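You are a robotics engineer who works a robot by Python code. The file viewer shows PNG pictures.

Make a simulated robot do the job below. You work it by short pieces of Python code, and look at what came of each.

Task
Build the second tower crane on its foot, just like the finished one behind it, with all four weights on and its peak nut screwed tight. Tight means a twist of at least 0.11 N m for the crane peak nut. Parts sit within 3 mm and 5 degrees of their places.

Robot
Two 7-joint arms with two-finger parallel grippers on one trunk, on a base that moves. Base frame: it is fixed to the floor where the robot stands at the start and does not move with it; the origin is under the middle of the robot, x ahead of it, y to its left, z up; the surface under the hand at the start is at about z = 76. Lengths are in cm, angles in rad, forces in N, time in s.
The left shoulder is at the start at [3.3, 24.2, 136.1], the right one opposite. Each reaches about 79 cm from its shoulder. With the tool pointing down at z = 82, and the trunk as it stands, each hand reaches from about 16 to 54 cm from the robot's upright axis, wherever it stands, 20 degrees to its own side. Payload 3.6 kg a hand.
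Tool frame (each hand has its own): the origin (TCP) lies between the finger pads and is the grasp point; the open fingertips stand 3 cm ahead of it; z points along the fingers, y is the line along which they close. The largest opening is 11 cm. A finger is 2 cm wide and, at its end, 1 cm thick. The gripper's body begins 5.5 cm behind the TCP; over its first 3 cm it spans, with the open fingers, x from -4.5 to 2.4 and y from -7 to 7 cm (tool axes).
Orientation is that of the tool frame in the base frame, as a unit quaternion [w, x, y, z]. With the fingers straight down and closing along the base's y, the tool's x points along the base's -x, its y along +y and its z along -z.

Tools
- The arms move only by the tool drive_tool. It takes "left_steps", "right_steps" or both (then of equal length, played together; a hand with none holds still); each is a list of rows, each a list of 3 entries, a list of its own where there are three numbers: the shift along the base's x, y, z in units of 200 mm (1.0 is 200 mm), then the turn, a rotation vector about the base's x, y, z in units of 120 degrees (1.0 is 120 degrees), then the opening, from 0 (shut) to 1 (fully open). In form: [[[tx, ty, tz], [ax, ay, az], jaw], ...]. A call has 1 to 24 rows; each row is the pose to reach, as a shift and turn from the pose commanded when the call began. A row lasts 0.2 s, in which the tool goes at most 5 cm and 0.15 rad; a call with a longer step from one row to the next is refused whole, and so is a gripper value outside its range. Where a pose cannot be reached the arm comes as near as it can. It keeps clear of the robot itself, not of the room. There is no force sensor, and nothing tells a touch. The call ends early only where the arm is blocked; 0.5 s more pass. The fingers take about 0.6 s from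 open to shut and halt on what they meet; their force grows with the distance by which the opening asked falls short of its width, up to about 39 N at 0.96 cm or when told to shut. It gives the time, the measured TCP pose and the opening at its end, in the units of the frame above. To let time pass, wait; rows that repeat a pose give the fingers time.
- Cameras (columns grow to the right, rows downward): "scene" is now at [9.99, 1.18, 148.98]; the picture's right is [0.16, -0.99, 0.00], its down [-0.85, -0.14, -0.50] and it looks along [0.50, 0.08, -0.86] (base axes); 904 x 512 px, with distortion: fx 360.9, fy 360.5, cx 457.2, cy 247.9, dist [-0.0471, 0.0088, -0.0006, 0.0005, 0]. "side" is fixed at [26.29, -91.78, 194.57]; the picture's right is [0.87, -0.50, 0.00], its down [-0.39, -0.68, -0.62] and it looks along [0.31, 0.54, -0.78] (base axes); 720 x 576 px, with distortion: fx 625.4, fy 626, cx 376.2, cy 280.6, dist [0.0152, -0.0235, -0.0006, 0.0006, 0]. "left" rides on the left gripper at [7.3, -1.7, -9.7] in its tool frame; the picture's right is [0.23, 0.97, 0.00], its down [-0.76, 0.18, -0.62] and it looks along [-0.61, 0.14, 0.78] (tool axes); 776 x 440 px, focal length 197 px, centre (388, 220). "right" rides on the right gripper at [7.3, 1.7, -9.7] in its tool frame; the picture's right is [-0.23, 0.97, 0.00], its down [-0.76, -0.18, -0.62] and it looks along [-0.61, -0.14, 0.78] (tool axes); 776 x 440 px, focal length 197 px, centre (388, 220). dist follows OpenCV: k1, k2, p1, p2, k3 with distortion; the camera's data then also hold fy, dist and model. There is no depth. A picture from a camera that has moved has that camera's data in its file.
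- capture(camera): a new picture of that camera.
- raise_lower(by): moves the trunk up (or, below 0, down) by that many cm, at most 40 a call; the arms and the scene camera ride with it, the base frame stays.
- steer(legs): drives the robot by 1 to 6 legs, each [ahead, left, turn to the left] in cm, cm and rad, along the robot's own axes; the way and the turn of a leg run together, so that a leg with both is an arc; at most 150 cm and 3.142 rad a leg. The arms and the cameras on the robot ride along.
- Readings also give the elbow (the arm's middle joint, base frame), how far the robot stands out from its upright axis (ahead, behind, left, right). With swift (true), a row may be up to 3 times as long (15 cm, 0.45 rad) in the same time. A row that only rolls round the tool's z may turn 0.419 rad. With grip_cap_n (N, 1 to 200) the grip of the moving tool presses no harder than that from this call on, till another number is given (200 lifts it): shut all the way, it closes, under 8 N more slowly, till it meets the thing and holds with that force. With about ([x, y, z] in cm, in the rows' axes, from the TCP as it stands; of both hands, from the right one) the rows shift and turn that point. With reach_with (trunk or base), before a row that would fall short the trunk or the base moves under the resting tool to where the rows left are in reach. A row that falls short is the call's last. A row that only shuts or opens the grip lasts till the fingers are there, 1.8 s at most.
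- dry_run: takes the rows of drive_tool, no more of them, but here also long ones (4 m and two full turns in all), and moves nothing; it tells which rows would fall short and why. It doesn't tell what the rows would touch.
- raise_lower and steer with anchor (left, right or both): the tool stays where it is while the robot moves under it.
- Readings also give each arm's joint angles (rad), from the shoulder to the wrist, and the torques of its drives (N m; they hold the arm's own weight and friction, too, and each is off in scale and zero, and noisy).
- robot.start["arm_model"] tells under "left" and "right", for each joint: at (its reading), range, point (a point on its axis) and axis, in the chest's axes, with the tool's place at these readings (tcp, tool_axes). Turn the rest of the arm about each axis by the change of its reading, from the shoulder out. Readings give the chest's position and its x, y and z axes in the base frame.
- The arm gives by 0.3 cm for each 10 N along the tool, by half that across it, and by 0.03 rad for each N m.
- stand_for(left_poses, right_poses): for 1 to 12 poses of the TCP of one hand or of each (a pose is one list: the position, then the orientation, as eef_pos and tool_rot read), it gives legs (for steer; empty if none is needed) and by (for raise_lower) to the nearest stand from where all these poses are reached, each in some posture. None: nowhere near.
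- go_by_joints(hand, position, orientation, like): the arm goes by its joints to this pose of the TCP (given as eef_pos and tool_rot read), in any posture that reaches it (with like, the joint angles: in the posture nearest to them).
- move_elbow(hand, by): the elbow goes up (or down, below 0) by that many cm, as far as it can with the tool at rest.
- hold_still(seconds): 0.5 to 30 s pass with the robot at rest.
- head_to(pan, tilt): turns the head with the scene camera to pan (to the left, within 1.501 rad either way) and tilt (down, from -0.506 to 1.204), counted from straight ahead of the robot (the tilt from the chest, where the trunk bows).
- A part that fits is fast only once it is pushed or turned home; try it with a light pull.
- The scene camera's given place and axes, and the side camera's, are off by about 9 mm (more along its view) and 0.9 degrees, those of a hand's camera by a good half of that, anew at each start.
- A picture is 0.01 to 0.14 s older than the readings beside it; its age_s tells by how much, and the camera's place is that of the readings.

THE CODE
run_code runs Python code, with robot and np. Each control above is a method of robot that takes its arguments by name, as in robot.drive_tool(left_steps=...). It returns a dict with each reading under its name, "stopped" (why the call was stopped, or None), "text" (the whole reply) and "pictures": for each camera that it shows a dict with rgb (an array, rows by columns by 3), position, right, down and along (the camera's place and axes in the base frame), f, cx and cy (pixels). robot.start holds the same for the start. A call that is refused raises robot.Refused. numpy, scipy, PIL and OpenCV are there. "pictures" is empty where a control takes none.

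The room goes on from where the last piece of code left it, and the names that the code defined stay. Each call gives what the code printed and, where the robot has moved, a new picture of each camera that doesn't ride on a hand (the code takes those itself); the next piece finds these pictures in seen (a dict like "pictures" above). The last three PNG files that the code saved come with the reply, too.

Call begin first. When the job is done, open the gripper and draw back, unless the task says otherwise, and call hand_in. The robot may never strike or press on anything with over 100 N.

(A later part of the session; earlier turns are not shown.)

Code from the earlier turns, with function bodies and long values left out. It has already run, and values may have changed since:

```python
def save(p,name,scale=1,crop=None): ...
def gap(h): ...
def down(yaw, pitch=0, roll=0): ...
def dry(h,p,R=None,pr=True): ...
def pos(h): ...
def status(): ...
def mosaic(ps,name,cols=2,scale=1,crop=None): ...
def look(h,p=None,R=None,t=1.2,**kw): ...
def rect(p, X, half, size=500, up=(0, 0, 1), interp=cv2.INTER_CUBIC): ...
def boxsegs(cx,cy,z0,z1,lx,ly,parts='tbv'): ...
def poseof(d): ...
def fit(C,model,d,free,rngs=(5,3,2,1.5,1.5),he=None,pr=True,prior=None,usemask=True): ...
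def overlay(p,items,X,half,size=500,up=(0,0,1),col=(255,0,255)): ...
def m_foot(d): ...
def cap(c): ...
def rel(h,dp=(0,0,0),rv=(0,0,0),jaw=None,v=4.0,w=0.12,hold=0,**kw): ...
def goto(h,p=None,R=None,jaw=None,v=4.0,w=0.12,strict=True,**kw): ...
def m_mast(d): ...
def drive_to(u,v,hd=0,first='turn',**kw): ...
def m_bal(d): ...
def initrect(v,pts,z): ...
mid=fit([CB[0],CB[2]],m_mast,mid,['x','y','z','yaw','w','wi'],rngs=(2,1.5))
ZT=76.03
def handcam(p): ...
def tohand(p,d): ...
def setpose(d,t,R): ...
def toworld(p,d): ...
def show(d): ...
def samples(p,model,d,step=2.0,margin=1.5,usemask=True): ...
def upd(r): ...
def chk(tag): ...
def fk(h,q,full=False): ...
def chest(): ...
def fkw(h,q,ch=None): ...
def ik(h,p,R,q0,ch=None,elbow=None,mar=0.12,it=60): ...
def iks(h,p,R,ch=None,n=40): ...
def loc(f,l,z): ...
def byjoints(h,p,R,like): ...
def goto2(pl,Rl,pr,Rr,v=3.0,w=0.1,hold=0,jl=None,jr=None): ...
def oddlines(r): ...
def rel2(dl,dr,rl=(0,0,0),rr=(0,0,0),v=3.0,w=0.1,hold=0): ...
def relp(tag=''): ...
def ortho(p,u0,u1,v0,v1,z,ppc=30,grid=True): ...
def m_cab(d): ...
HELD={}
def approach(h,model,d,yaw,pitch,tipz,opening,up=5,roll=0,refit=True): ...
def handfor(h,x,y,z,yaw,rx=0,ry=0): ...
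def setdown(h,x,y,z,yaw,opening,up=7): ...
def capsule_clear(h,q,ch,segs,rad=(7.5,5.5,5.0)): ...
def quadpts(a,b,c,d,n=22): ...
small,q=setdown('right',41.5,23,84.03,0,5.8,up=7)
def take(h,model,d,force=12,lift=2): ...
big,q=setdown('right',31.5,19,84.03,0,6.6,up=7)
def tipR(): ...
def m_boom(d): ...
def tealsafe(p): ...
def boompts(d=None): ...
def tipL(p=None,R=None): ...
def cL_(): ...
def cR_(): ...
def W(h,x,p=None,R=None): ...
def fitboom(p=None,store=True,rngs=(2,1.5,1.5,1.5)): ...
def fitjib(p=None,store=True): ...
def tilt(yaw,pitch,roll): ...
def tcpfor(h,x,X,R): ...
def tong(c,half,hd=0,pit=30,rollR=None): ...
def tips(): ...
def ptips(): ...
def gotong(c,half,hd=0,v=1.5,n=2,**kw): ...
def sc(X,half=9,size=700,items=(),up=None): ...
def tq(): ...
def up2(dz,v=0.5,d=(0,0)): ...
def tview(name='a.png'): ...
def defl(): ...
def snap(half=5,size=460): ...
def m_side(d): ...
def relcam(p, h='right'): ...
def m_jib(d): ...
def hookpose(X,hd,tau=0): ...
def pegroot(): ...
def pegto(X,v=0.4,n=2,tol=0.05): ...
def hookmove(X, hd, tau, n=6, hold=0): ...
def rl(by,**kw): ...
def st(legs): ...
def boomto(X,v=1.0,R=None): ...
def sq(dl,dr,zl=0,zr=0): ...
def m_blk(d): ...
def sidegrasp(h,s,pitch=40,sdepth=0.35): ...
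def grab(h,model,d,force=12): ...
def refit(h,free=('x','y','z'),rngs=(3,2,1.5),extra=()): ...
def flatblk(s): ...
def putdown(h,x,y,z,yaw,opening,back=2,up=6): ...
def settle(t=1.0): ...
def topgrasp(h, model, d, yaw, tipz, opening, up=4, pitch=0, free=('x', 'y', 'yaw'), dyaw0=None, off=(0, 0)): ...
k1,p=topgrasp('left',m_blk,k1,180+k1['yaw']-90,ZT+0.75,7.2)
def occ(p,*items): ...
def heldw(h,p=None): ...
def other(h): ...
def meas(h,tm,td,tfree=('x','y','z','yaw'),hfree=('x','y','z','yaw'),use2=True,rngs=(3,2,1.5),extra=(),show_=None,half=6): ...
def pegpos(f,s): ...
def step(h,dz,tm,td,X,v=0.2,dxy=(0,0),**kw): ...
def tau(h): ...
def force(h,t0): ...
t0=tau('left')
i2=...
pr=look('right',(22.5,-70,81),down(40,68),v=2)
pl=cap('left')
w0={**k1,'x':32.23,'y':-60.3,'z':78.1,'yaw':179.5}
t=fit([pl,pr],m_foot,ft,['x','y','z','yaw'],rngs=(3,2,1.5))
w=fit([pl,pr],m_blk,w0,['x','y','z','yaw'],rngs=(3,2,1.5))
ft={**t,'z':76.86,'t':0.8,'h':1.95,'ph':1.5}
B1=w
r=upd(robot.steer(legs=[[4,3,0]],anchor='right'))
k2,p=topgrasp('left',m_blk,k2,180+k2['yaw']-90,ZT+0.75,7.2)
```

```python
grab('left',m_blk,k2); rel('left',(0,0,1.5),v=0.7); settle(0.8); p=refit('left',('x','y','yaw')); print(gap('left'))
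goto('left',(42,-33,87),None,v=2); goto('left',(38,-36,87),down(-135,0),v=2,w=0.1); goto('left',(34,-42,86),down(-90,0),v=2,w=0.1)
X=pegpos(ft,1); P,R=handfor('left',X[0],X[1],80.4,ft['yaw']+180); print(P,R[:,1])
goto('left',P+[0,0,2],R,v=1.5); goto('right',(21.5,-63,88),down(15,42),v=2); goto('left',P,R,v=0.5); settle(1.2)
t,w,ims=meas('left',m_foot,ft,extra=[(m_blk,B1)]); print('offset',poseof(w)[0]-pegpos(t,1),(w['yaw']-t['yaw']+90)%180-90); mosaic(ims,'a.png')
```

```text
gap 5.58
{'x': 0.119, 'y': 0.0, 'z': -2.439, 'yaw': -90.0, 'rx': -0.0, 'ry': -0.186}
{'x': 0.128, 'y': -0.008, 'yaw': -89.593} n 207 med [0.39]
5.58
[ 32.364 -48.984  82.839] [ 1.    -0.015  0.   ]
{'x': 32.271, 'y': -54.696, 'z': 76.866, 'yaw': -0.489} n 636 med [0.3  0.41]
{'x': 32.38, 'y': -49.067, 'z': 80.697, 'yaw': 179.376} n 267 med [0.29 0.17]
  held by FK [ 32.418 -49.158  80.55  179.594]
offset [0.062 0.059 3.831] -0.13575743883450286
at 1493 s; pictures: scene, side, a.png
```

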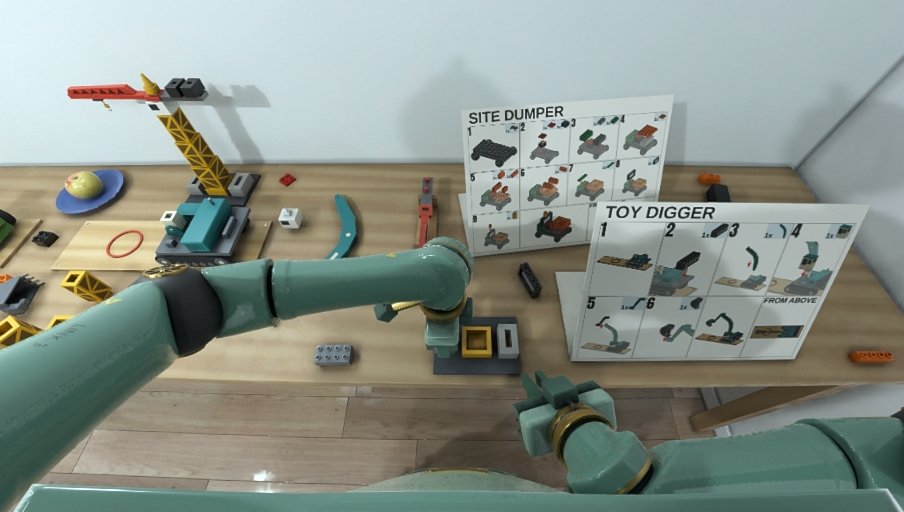

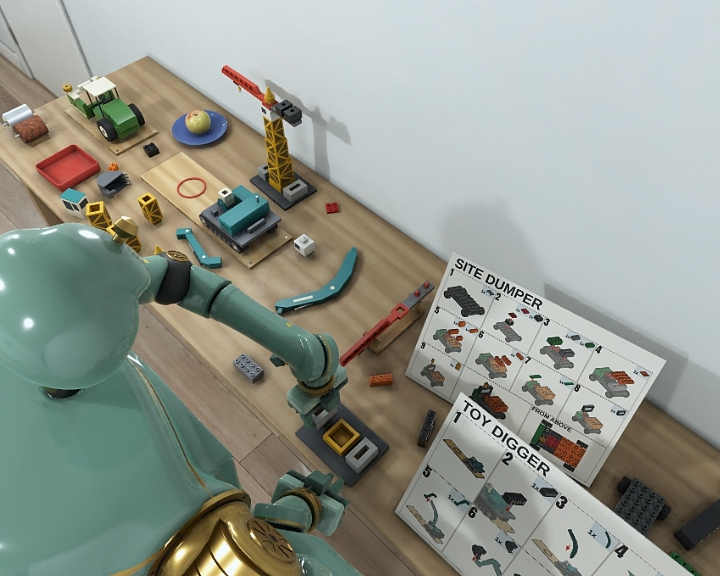

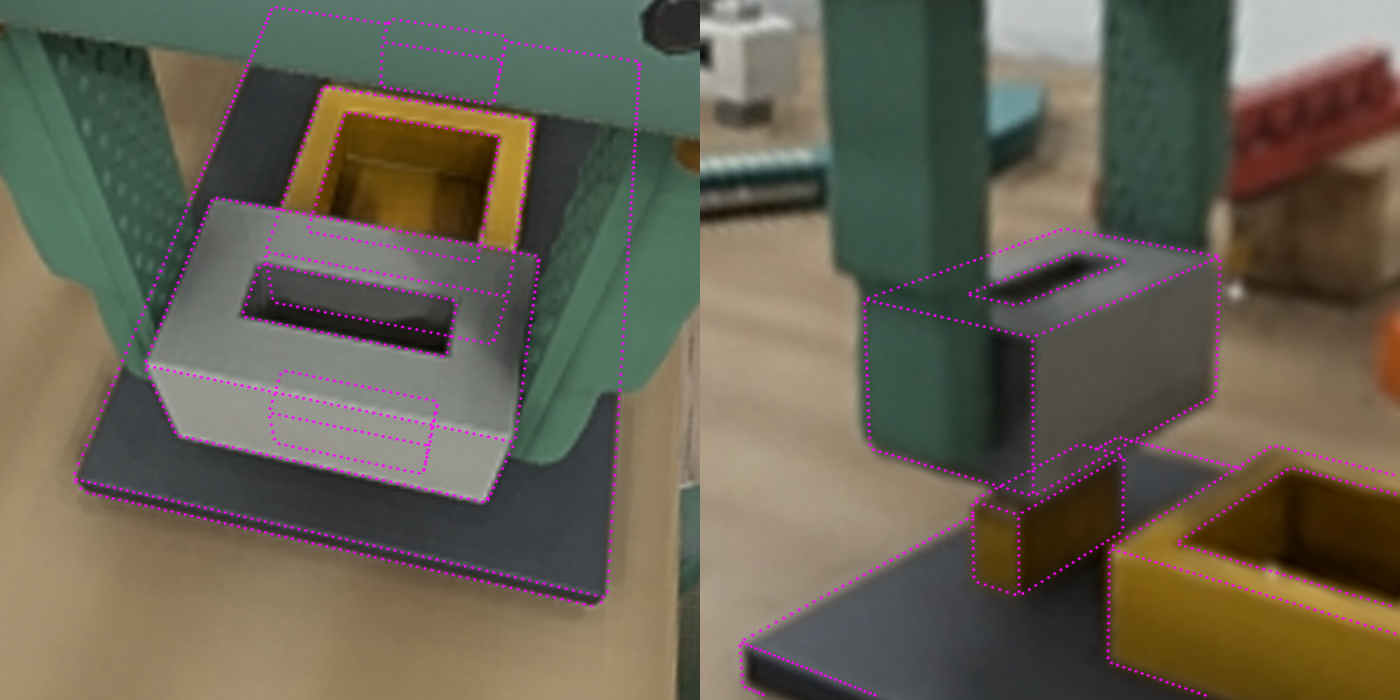

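```python
rel('left',(-0.05,-0.03,-0.5),v=0.2); settle(0.8); t0=tau('left')
def probe(h,dzs,fmax=12,t0_=None,dxy=(0,0)):
    for dz in dzs:
        rel(h,(dxy[0],dxy[1],dz),v=0.2); settle(0.6); F=force(h,t0 if t0_ is None else t0_); print('  z',round(pos(h)[2],2),'part z',round(heldw(h)[1]['z'],2) if h in HELD else '','F',F,'gap',gap(h))
        if np.abs(F).max()>fmax: return False
    return True
if probe('left',[-0.4,-0.4,-0.4,-0.4,-0.3],fmax=6):
    rel('left',(0,0,0),grip_cap_n=25,hold=2); probe('left',[-0.25,-0.25,-0.25],fmax=17)
t,w,ims=meas('left',m_foot,ft,extra=[(m_blk,B1)]); print('offset',poseof(w)[0]-pegpos(t,1)); mosaic(ims,'a.png')
```

```text
z 82.14 part z 79.7 F [ 0.  -0.1  0.1] gap 5.58
  z 81.59 part z 79.15 F [ 1.5 -0.8 -0.7] gap 5.58
  z 81.22 part z 78.78 F [ 1.2 -0.4 -0.8] gap 5.58
  z 80.71 part z 78.27 F [ 1.2 -0.8 -0.6] gap 5.58
  z 80.55 part z 78.11 F [ 3.5 -0.9 -1.7] gap 5.58
  z 80.54 part z 78.1 F [ 3.5  0.3 -4.1] gap 5.57
  z 80.52 part z 78.08 F [  3.   -0.8 -11.7] gap 5.57
  z 80.51 part z 78.07 F [  4.1  -2.4 -17.3] gap 5.57
{'x': 32.302, 'y': -54.657, 'z': 76.775, 'yaw': -0.051} n 614 med [0.32 0.43]
{'x': 32.336, 'y': -49.071, 'z': 78.194, 'yaw': 179.804} n 204 med [0.32 0.14]
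  held by FK [ 32.354 -49.104  78.098 179.503]
offset [0.028 0.016 1.42 ]
at 1505 s; pictures: scene, side, a.png
```

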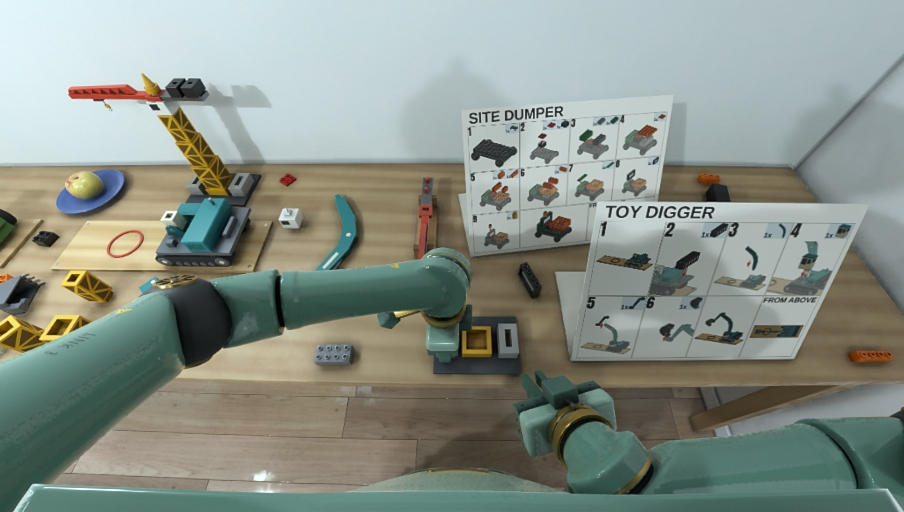

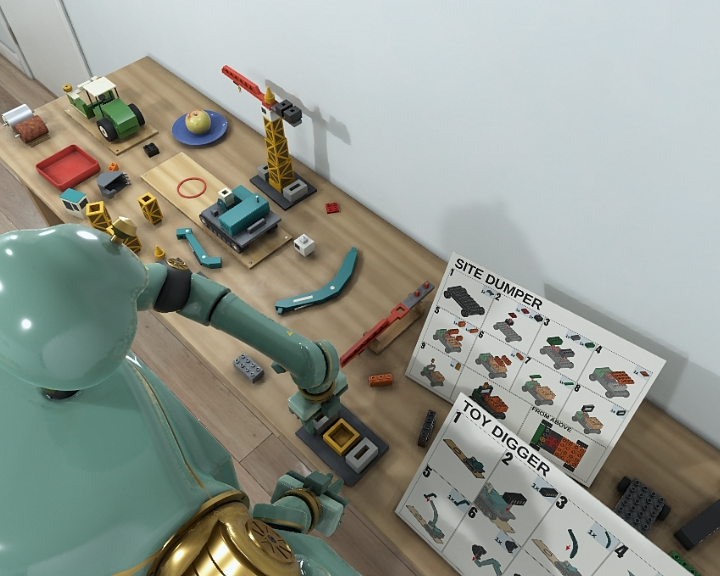

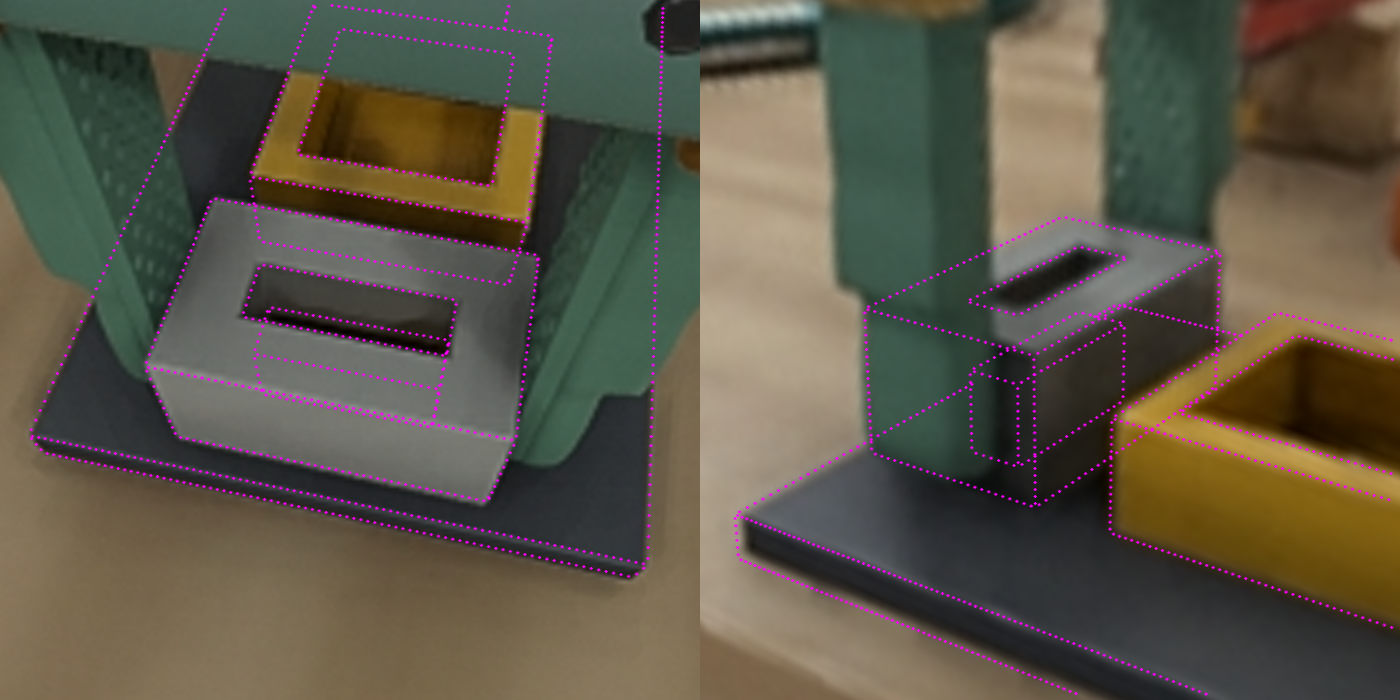

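```python
probe('left',[0.65,0.2,0.2],fmax=8)
print('lateral'); p0=pos('left').copy(); 
for k in range(3):
    ok=probe('left',[0],fmax=10,dxy=(0.12,0)); print(pos('left')-p0)
    if not ok: break
t2,w,ims=meas('left',m_foot,ft,extra=[(m_blk,B1)]); mosaic(ims,'a.png')
rel('left',(-0.12*(k+1),0,0),v=0.2); settle(0.6); print(force('left',t0))
```

```text
z 80.53 part z 78.09 F [ 1.1  1.7 -2.2] gap 5.57
  z 80.62 part z 78.18 F [1.1 0.  1.2] gap 5.57
  z 80.83 part z 78.39 F [ 1.2 -0.4 -0.2] gap 5.57
lateral
  z 80.85 part z 78.41 F [ 3.4 -1.1 -0.6] gap 5.57
[ 0.019 -0.006  0.02 ]
  z 80.89 part z 78.45 F [ 3.6 -0.9 -0.5] gap 5.57
[0.23  0.034 0.06 ]
  z 81.05 part z 78.61 F [ 3.9 -1.3 -0.6] gap 5.57
[ 0.216 -0.045  0.22 ]
{'x': 32.453, 'y': -54.687, 'z': 76.784, 'yaw': -1.22} n 580 med [0.3  0.47]
{'x': 32.584, 'y': -49.103, 'z': 78.676, 'yaw': 179.475} n 253 med [0.33 0.16]
  held by FK [ 32.615 -49.167  78.555 179.473]
[-2.6  2.6 -0.3]
at 1513 s; pictures: scene, side, a.png
```

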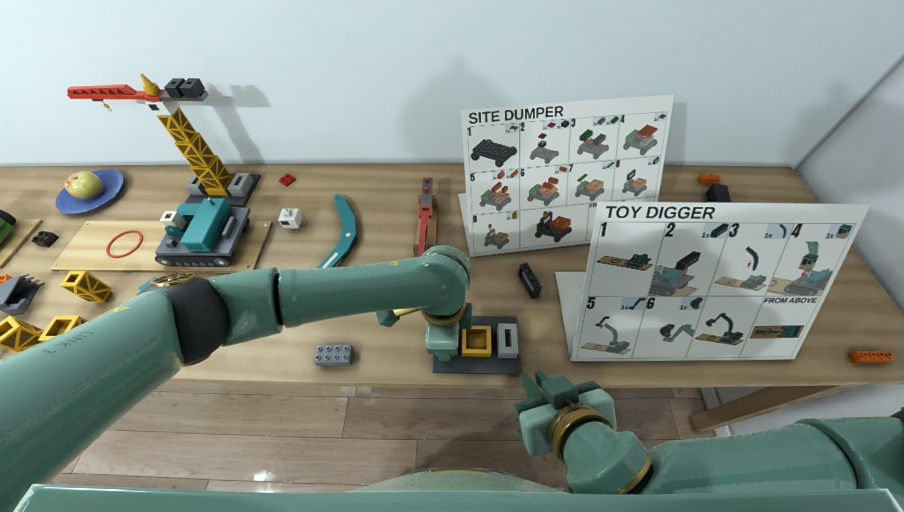

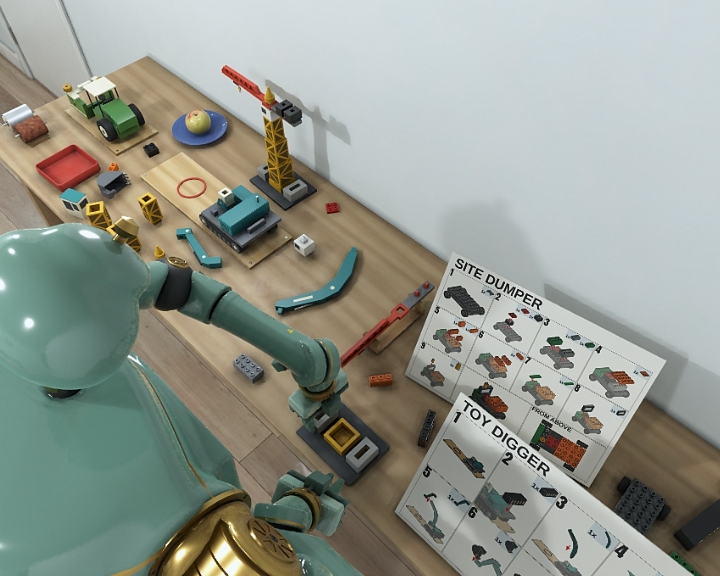

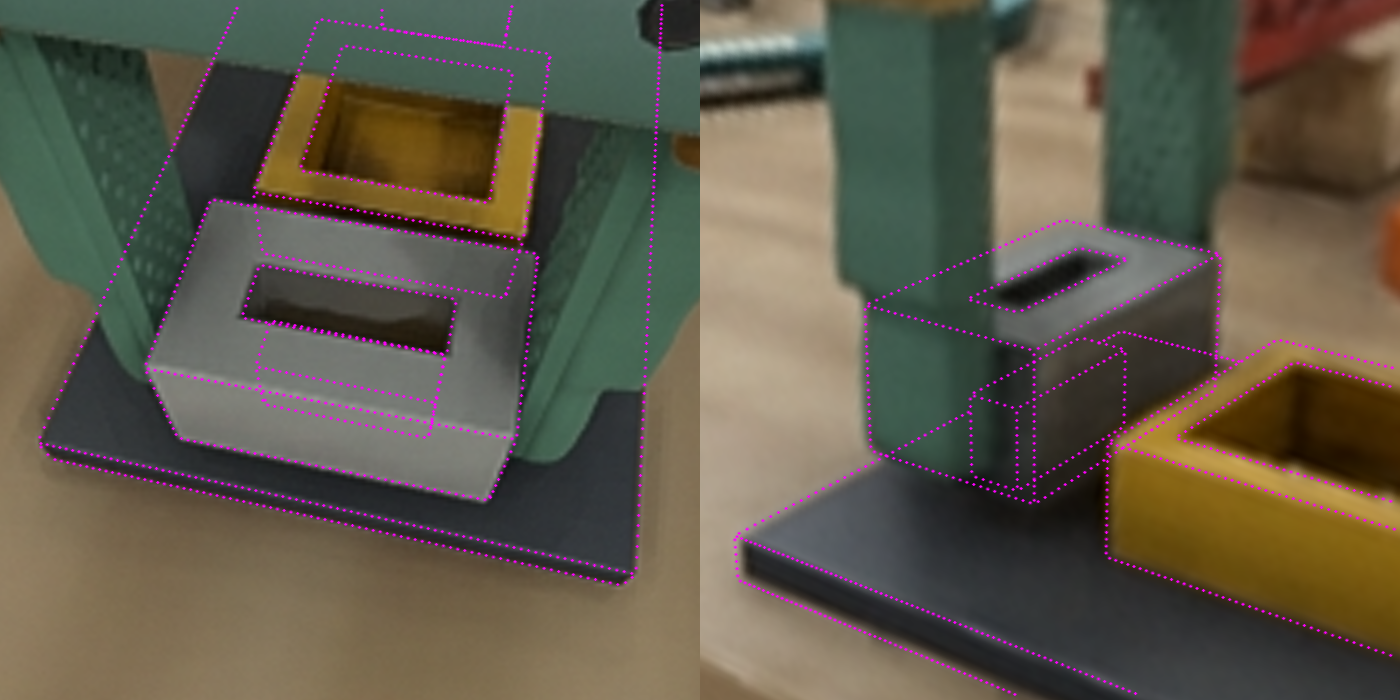

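```python
dz=80.56-pos('left')[2]; probe('left',[dz],fmax=8); rel('left',jaw=7.0/11,hold=3); settle(0.5); rel('left',(0,0,6),v=1.5); del HELD['left']
pl=look('left',(32.3,-53,90),down(-90,0),v=2); pr=cap('right')
B2={**B1,'x':32.35,'y':-49.1,'z':78.18}
def fitall(P,items,free=('x','y','yaw'),rngs=(3,2,1.5)):
    out=list(items)
    for i,(m,d) in enumerate(out):
        for q in P: occ(q,*[out[j] for j in range(len(out)) if j!=i])
        out[i]=(m,fit(P,m,d,list(free),rngs=rngs))
    return [d for m,d in out]
ft,B1,B2=fitall([pl,pr],[(m_foot,ft),(m_blk,B1),(m_blk,B2)],('x','y','z','yaw'))
print(poseof(B1)[0]-pegpos(ft,-1),poseof(B2)[0]-pegpos(ft,1))
mosaic([overlay(p,[(m_foot,ft),(m_blk,B1),(m_blk,B2)],(32.3,-54.6,78),9,700) for p in(pl,pr)],'a.png')
```

```text
z 80.67 part z 78.23 F [-3.2  2.4 -1.9] gap 5.57
{'x': 32.454, 'y': -54.764, 'z': 76.813, 'yaw': -1.452} n 730 med [0.17 0.37]
{'x': 32.334, 'y': -60.329, 'z': 78.269, 'yaw': 178.598} n 170 med [0.13 0.15]
{'x': 32.595, 'y': -49.149, 'z': 78.257, 'yaw': 178.894} n 226 med [0.25 0.19]
[0.022 0.003 1.456] [0.    0.046 1.445]
at 1520 s; pictures: scene, side, a.png
```

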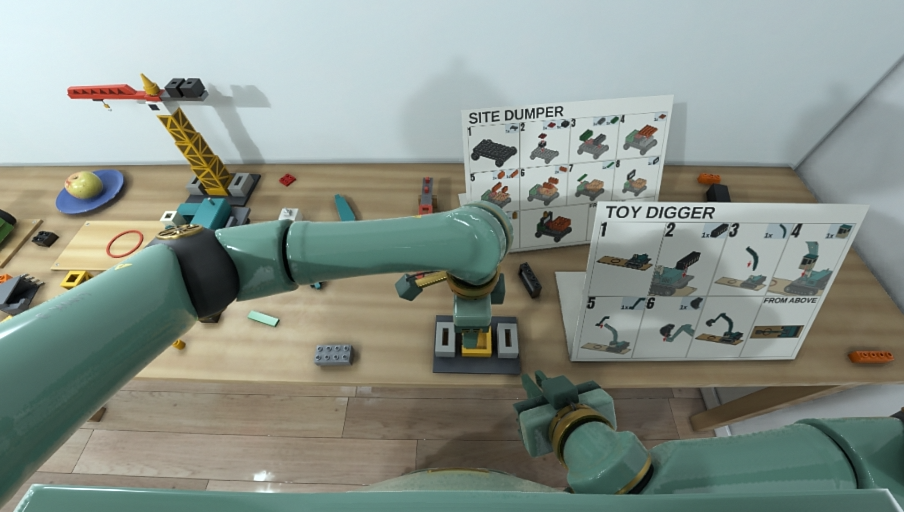

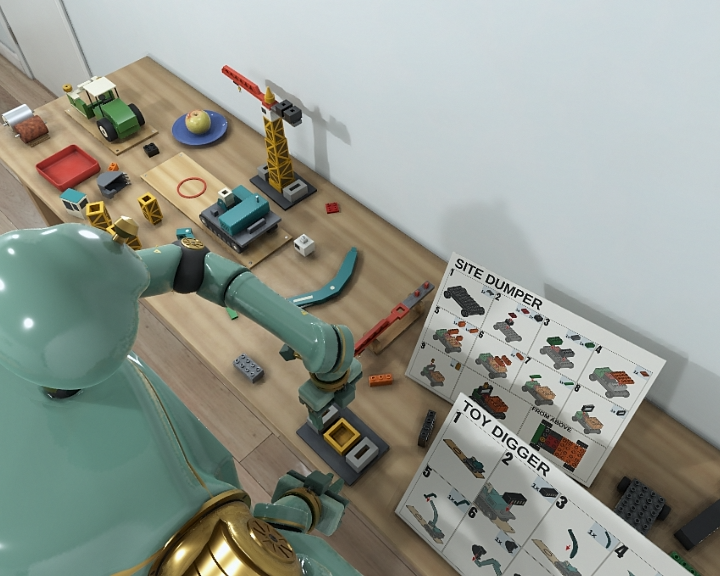

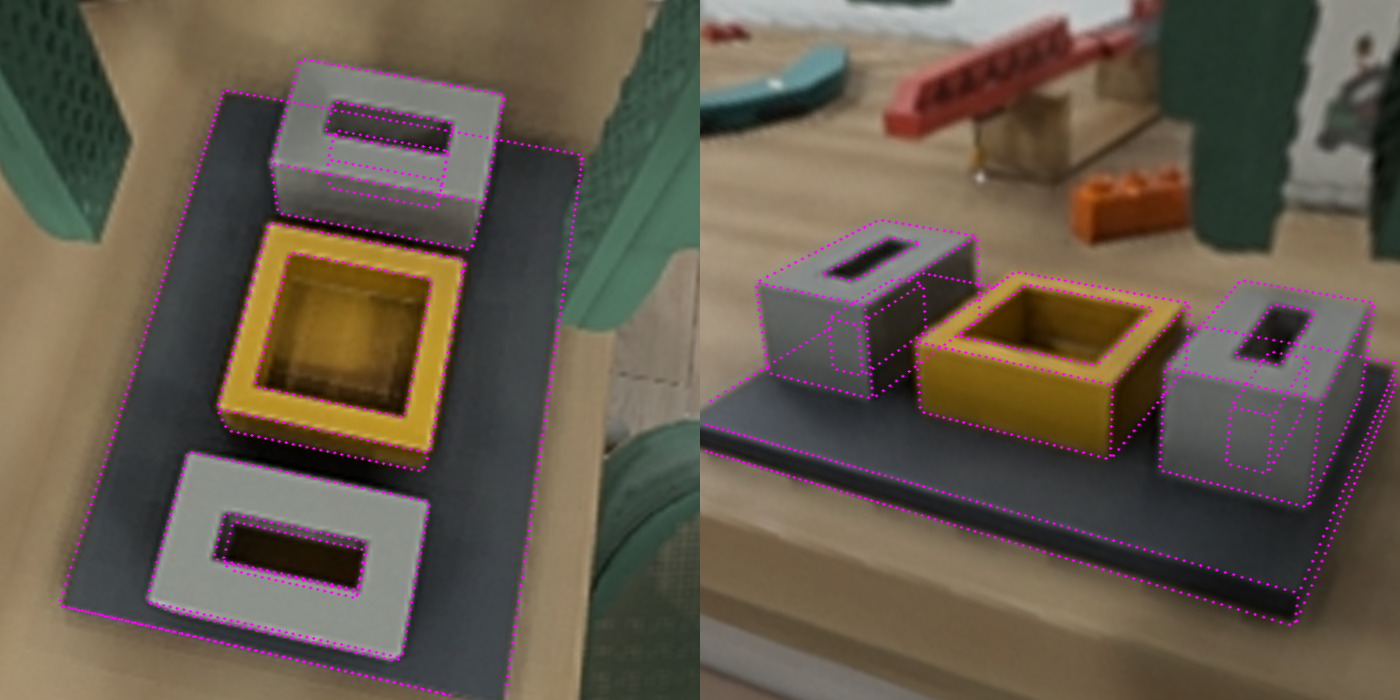

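```python
goto('left',(36,-34,96),down(-90,0),v=3); goto('right',(21,-66,88),down(15,42),v=2.5)
drive_to(-6,0,0); status()
p=look('left',(31.5,17,93),down(-90,0),v=2.5,jaw=6.6/11); pr=cap('right')
big=fit([p],m_mast,big,['x','y','yaw'],rngs=(4,3,2,1.5)); print(big,mid,small)
save(overlay(p,[(m_mast,big),(m_mast,mid),(m_mast,small)],(33,22,81),11,900),'a.png')
```

```text
robot at [-5.327  0.259  0.361]
t 1526.1 robot [-5.327  0.259  0.361] chest [ -2.905  -0.063 128.61 ] travel [-39.9, 36.4]
left [34.965 17.502 96.34 ] z [-0.004  0.002 -1.   ] y [ 1.     0.003 -0.004] gap 6.97 elbow [ 21.337  42.906 117.21 ] q [1.161, 0.737, -1.405, 1.937, 1.782, -1.874, 0.204]
right [ 19.792 -14.511  88.1  ] z [ 0.647  0.177 -0.742] y [-0.263  0.965  0.001] gap 1.05 elbow [  8.047 -45.951 108.01 ] q [0.51, 0.871, -1.709, 2.361, 0.075, -1.613, 1.97]
{'x': 31.466, 'y': 19.009, 'yaw': -0.194} n 191 med [0.13]
{'x': 31.46599953233073, 'y': 19.00913590955234, 'z': 84.03, 'yaw': -0.1944371831014118, 'w': 4.709259841524345, 'wi': 3.087953890090993, 'H': 6.859328251242846, 'rx': 0, 'ry': 0} {'x': 30.942547562774987, 'y': 29.412403142396016, 'z': 83.97543634056281, 'yaw': -30.56203060132146, 'w': 4.014024830283269, 'wi': 2.4261848787011773, 'H': 6.8} {'x': 41.53536916575103, 'y': 23.10086463132256, 'z': 84.03, 'yaw': -0.033284992983193776, 'w': 3.3105207125940037, 'wi': 1.8187450187687553, 'H': 6.83, 'rx': 0, 'ry': 0}
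at 1528 s; pictures: scene, side, a.png
```

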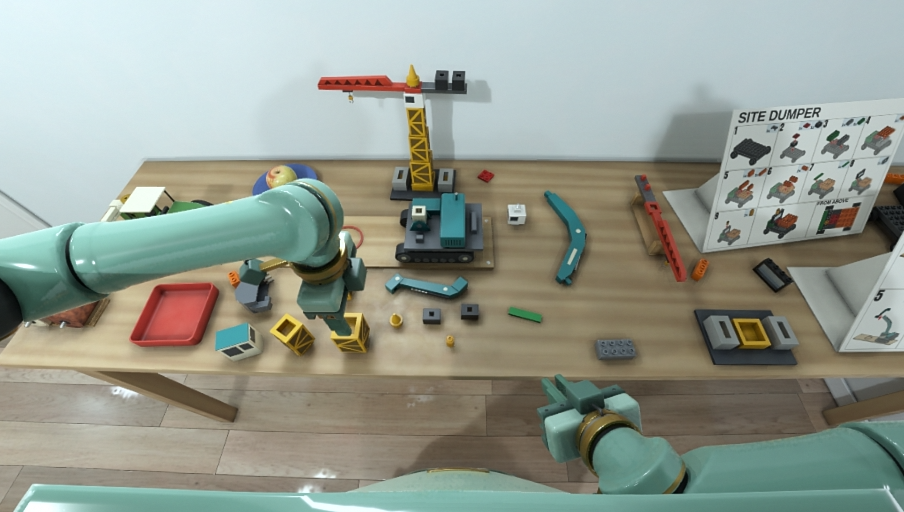

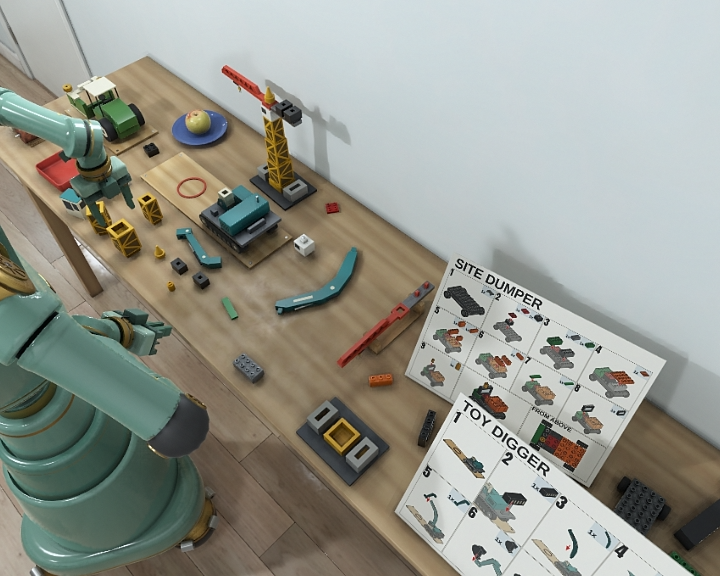

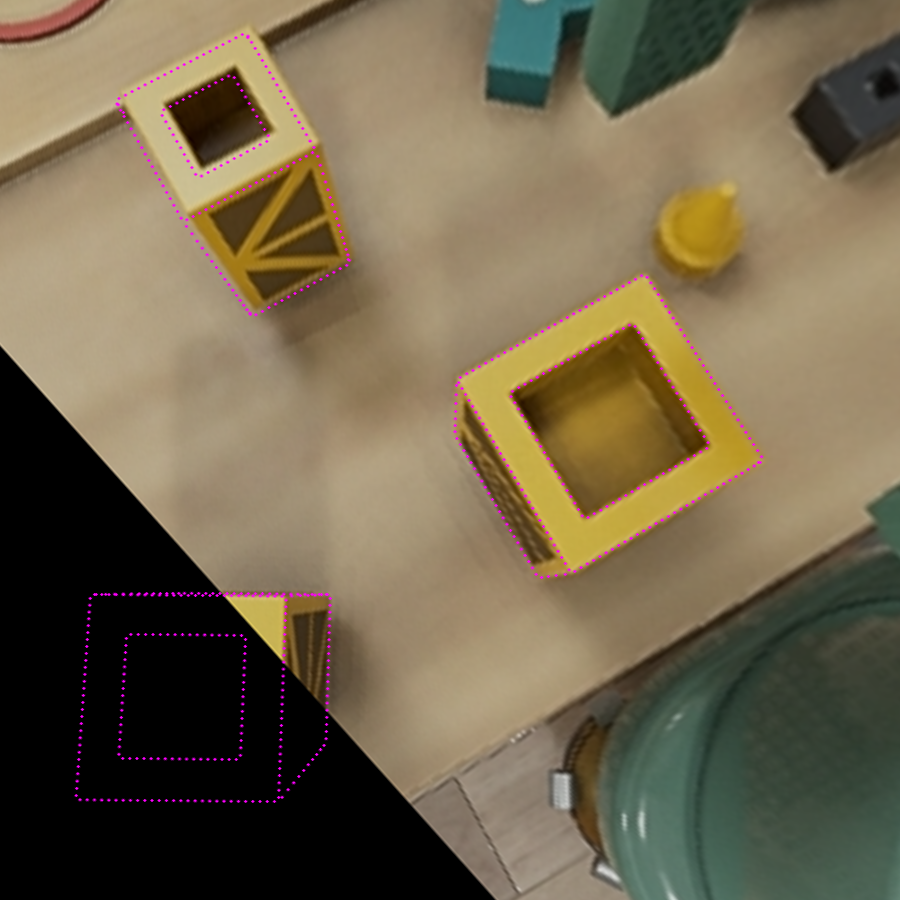

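```python
big,p=topgrasp('left',m_mast,big,-90+big['yaw'],81.0,6.4)
grab('left',m_mast,big); rel('left',(0,0,1.5),v=0.7); settle(0.8); p=refit('left',('x','y','yaw')); print(gap('left'))
save(overlay(p,[heldw('left',p)],(31.5,19,82),7,600),'a.png')
goto('left',(34,19,89.5),None,v=2); goto('left',(37,10,89.5),None,v=2.5); print(gap('left'))
drive_to(-5.5,-25,0); print(gap('left')); drive_to(-5.5,-50,0); print(gap('left')); status()
```

```text
{'x': 31.451, 'y': 18.969, 'yaw': -0.065} n 229 med [0.21]
{'x': 31.465, 'y': 19.034, 'yaw': -0.144} n 299 med [0.2]
offset [ 0.051  0.088 -0.118] yaw err -0.12
gap 4.7
{'x': -0.079, 'y': 0.0, 'z': 0.099, 'yaw': 90.0, 'rx': 0.0, 'ry': 0.451}
{'x': -0.08, 'y': -0.016, 'yaw': 89.864} n 278 med [0.19]
4.7
4.7
robot at [ -6.043 -24.964  -0.155]
4.7
robot at [ -5.329 -50.164   0.017]
4.7
t 1545.1 robot [ -5.329 -50.164   0.017] chest [ -2.577 -50.294 128.49 ] travel [-39.9, 36.4]
left [ 37.334 -40.181  89.71 ] z [ 0.002 -0.006 -1.   ] y [ 1.    -0.006  0.002] gap 4.7 elbow [ 24.073 -14.533 112.84 ] q [1.07, 0.469, -1.443, 1.655, 1.6, -1.768, 0.148]
right [ 20.229 -64.9    87.99 ] z [ 0.647  0.177 -0.742] y [-0.263  0.965  0.001] gap 1.05 elbow [  8.483 -96.549 107.97 ] q [0.511, 0.871, -1.709, 2.361, 0.075, -1.613, 1.97]
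at 1545 s; pictures: scene, side, a.png
```

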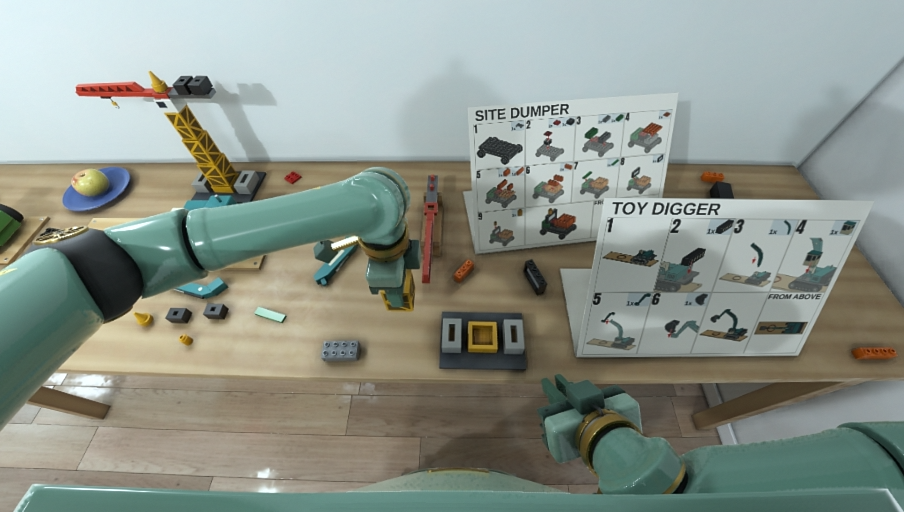

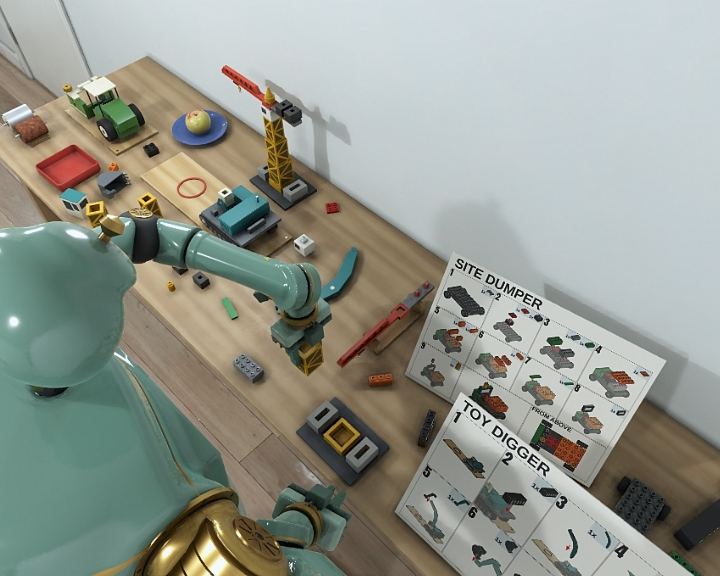

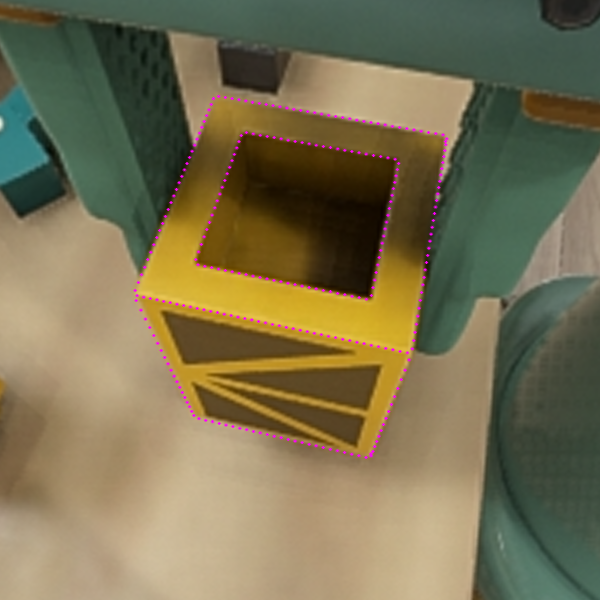

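```python
def m_mast2(d):
    return [(0,0,-d['H'],0,d['w'],d['w']),(0,0,-d['H']-d['pl'],-d['H'],d['pw'],d['pw'])],boxsegs(0,0,0,0,d['wi'],d['wi'],'t')
HELD['left']=(m_mast2,{**HELD['left'][1],'pl':1.0,'pw':3.66})
BASE=[(m_blk,B1),(m_blk,B2)]
P,R=handfor('left',ft['x'],ft['y'],87.8,ft['yaw']); print(P,R[:,1])
goto('left',(33,-44,89.7),None,v=2); goto('left',P+[0,0,1.7],R,v=1.5); goto('right',(21.5,-63,85),down(25,52),v=2); goto('left',P,R,v=0.5); settle(1.2)
t,w,ims=meas('left',m_foot,ft,extra=BASE,show_=(32.4,-54.7,81.5),half=7); print('offset',poseof(w)[0]-poseof(t)[0],w['yaw']-t['yaw']); mosaic(ims,'a.png')
```

```text
[ 32.467 -54.845  87.701] [ 1.    -0.023 -0.   ]
{'x': 32.503, 'y': -54.673, 'z': 76.838, 'yaw': -1.295} n 524 med [0.23 0.34]
{'x': 32.704, 'y': -54.921, 'z': 87.807, 'yaw': -1.286} n 340 med [0.21 0.47]
  held by FK [ 32.701 -54.894  87.852  -1.431]
offset [ 0.201 -0.248 10.968] 0.009671676252986705
at 1552 s; pictures: scene, side, a.png
```

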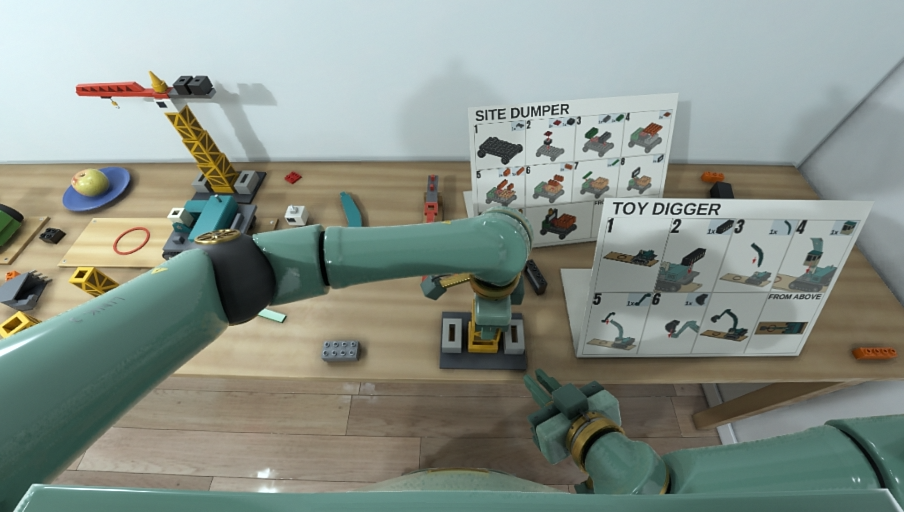

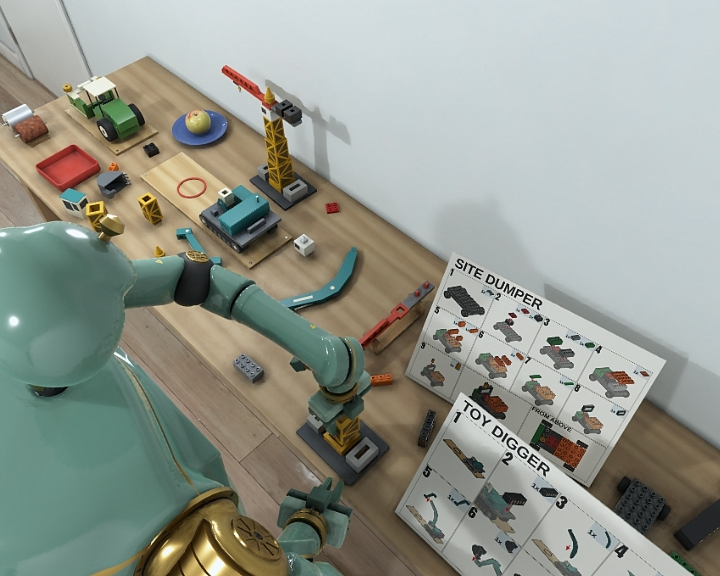

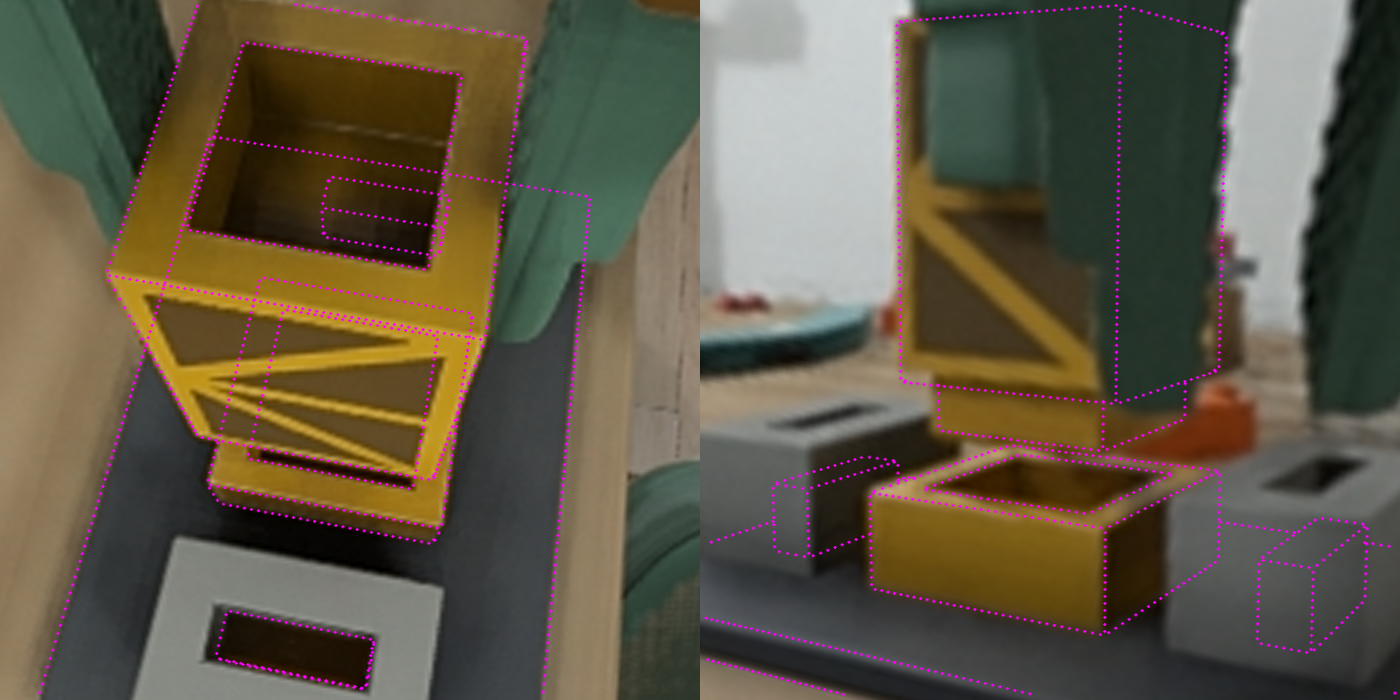

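```python
goto('right',(21.5,-65,85),down(8,55),v=2); rel('left',(-0.2,0.2,-0.4),v=0.2); settle(1.2)
def plugoff(w,t,tz=0):
    tw,Rw=poseof(w); b=tw+Rw@[0,0,-w['H']-1.0]; return b-poseof(t)[0]-[0,0,tz]
t,w,ims=meas('left',m_foot,ft,hfree=('x','y','z','yaw','rx','ry'),extra=BASE,show_=(32.4,-54.7,81.5),half=7); print('plug offset',plugoff(w,t,t['h']),w['yaw']-t['yaw']); mosaic(ims,'a.png'); show(heldw('left')[1])
```

```text
{'x': 32.399, 'y': -54.768, 'z': 76.794, 'yaw': -1.32} n 570 med [0.24 0.31]
{'x': 32.432, 'y': -54.807, 'z': 87.384, 'yaw': -1.234, 'rx': 0.955, 'ry': 0.527} n 407 med [0.25 0.67]
  held by FK [ 32.417 -54.74   87.438  -1.421]
plug offset [-0.039  0.092  0.783] 0.08595927590985841
{'x': 32.391, 'y': -54.718, 'z': 87.369, 'yaw': -1.449, 'rx': 0.224, 'ry': 0.108}
at 1555 s; pictures: scene, side, a.png
```

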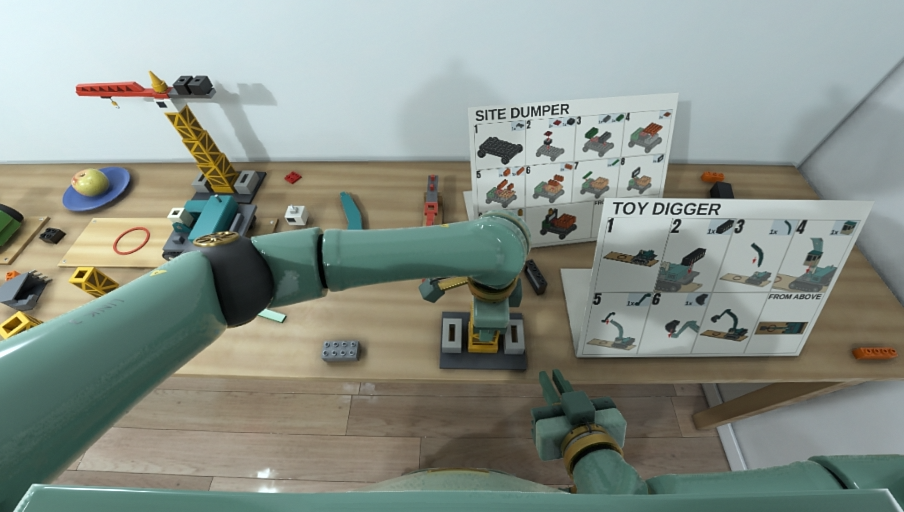

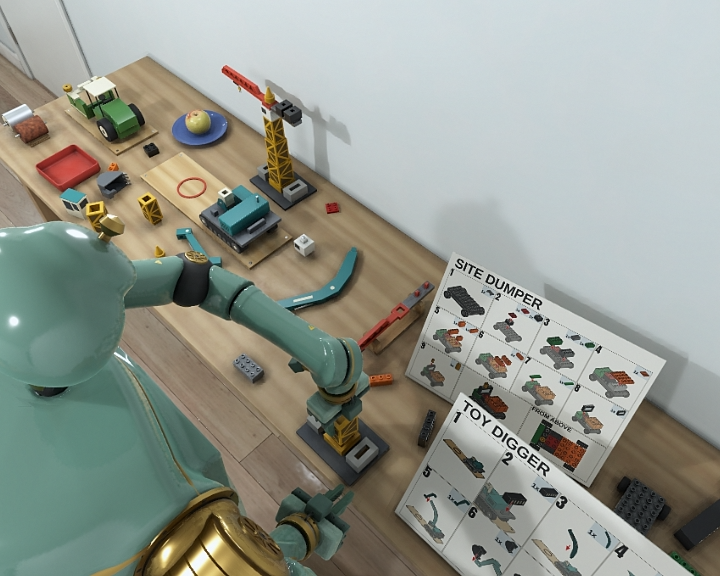

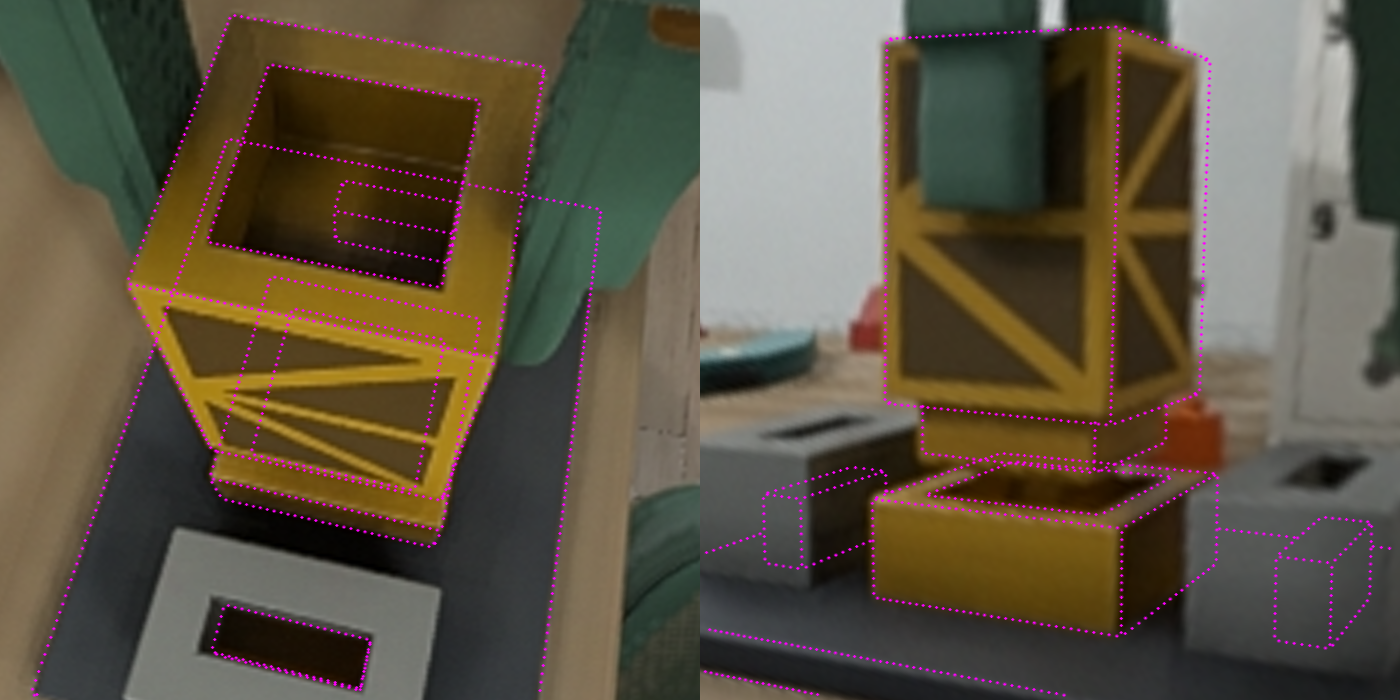

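```python
rel('left',(0.03,-0.1,-0.3),v=0.2); settle(0.8); t0=tau('left')
probe('left',[-0.3,-0.3,-0.3,-0.3,-0.3,-0.2],fmax=6)
t,w,ims=meas('left',m_foot,ft,hfree=('x','y','z','yaw','rx','ry'),extra=BASE,show_=(32.4,-54.7,81.5),half=7); print('plug offset',plugoff(w,t,t['h']),w['yaw']-t['yaw']); mosaic(ims,'a.png')
```

```text
z 86.58 part z 86.68 F [-0.   0.2 -0.1] gap 4.7
  z 86.34 part z 86.44 F [ 0.7 -0.3 -0.5] gap 4.7
  z 86.16 part z 86.26 F [-0.3 -0.7  0.4] gap 4.7
  z 85.78 part z 85.88 F [ 0.8 -0.5 -0.9] gap 4.7
  z 85.41 part z 85.51 F [-0.2 -0.6 -0.4] gap 4.7
  z 85.3 part z 85.4 F [ 0.2 -0.7 -1.7] gap 4.7
{'x': 32.515, 'y': -54.758, 'z': 76.755, 'yaw': -1.272} n 538 med [0.24 0.28]
{'x': 32.556, 'y': -54.907, 'z': 85.499, 'yaw': -1.503, 'rx': 1.694, 'ry': 1.095} n 329 med [0.24 0.48]
  held by FK [ 32.551 -54.871  85.499  -1.402]
plug offset [-0.11   0.084 -1.06 ] -0.2318325180979155
at 1565 s; pictures: scene, side, a.png
```

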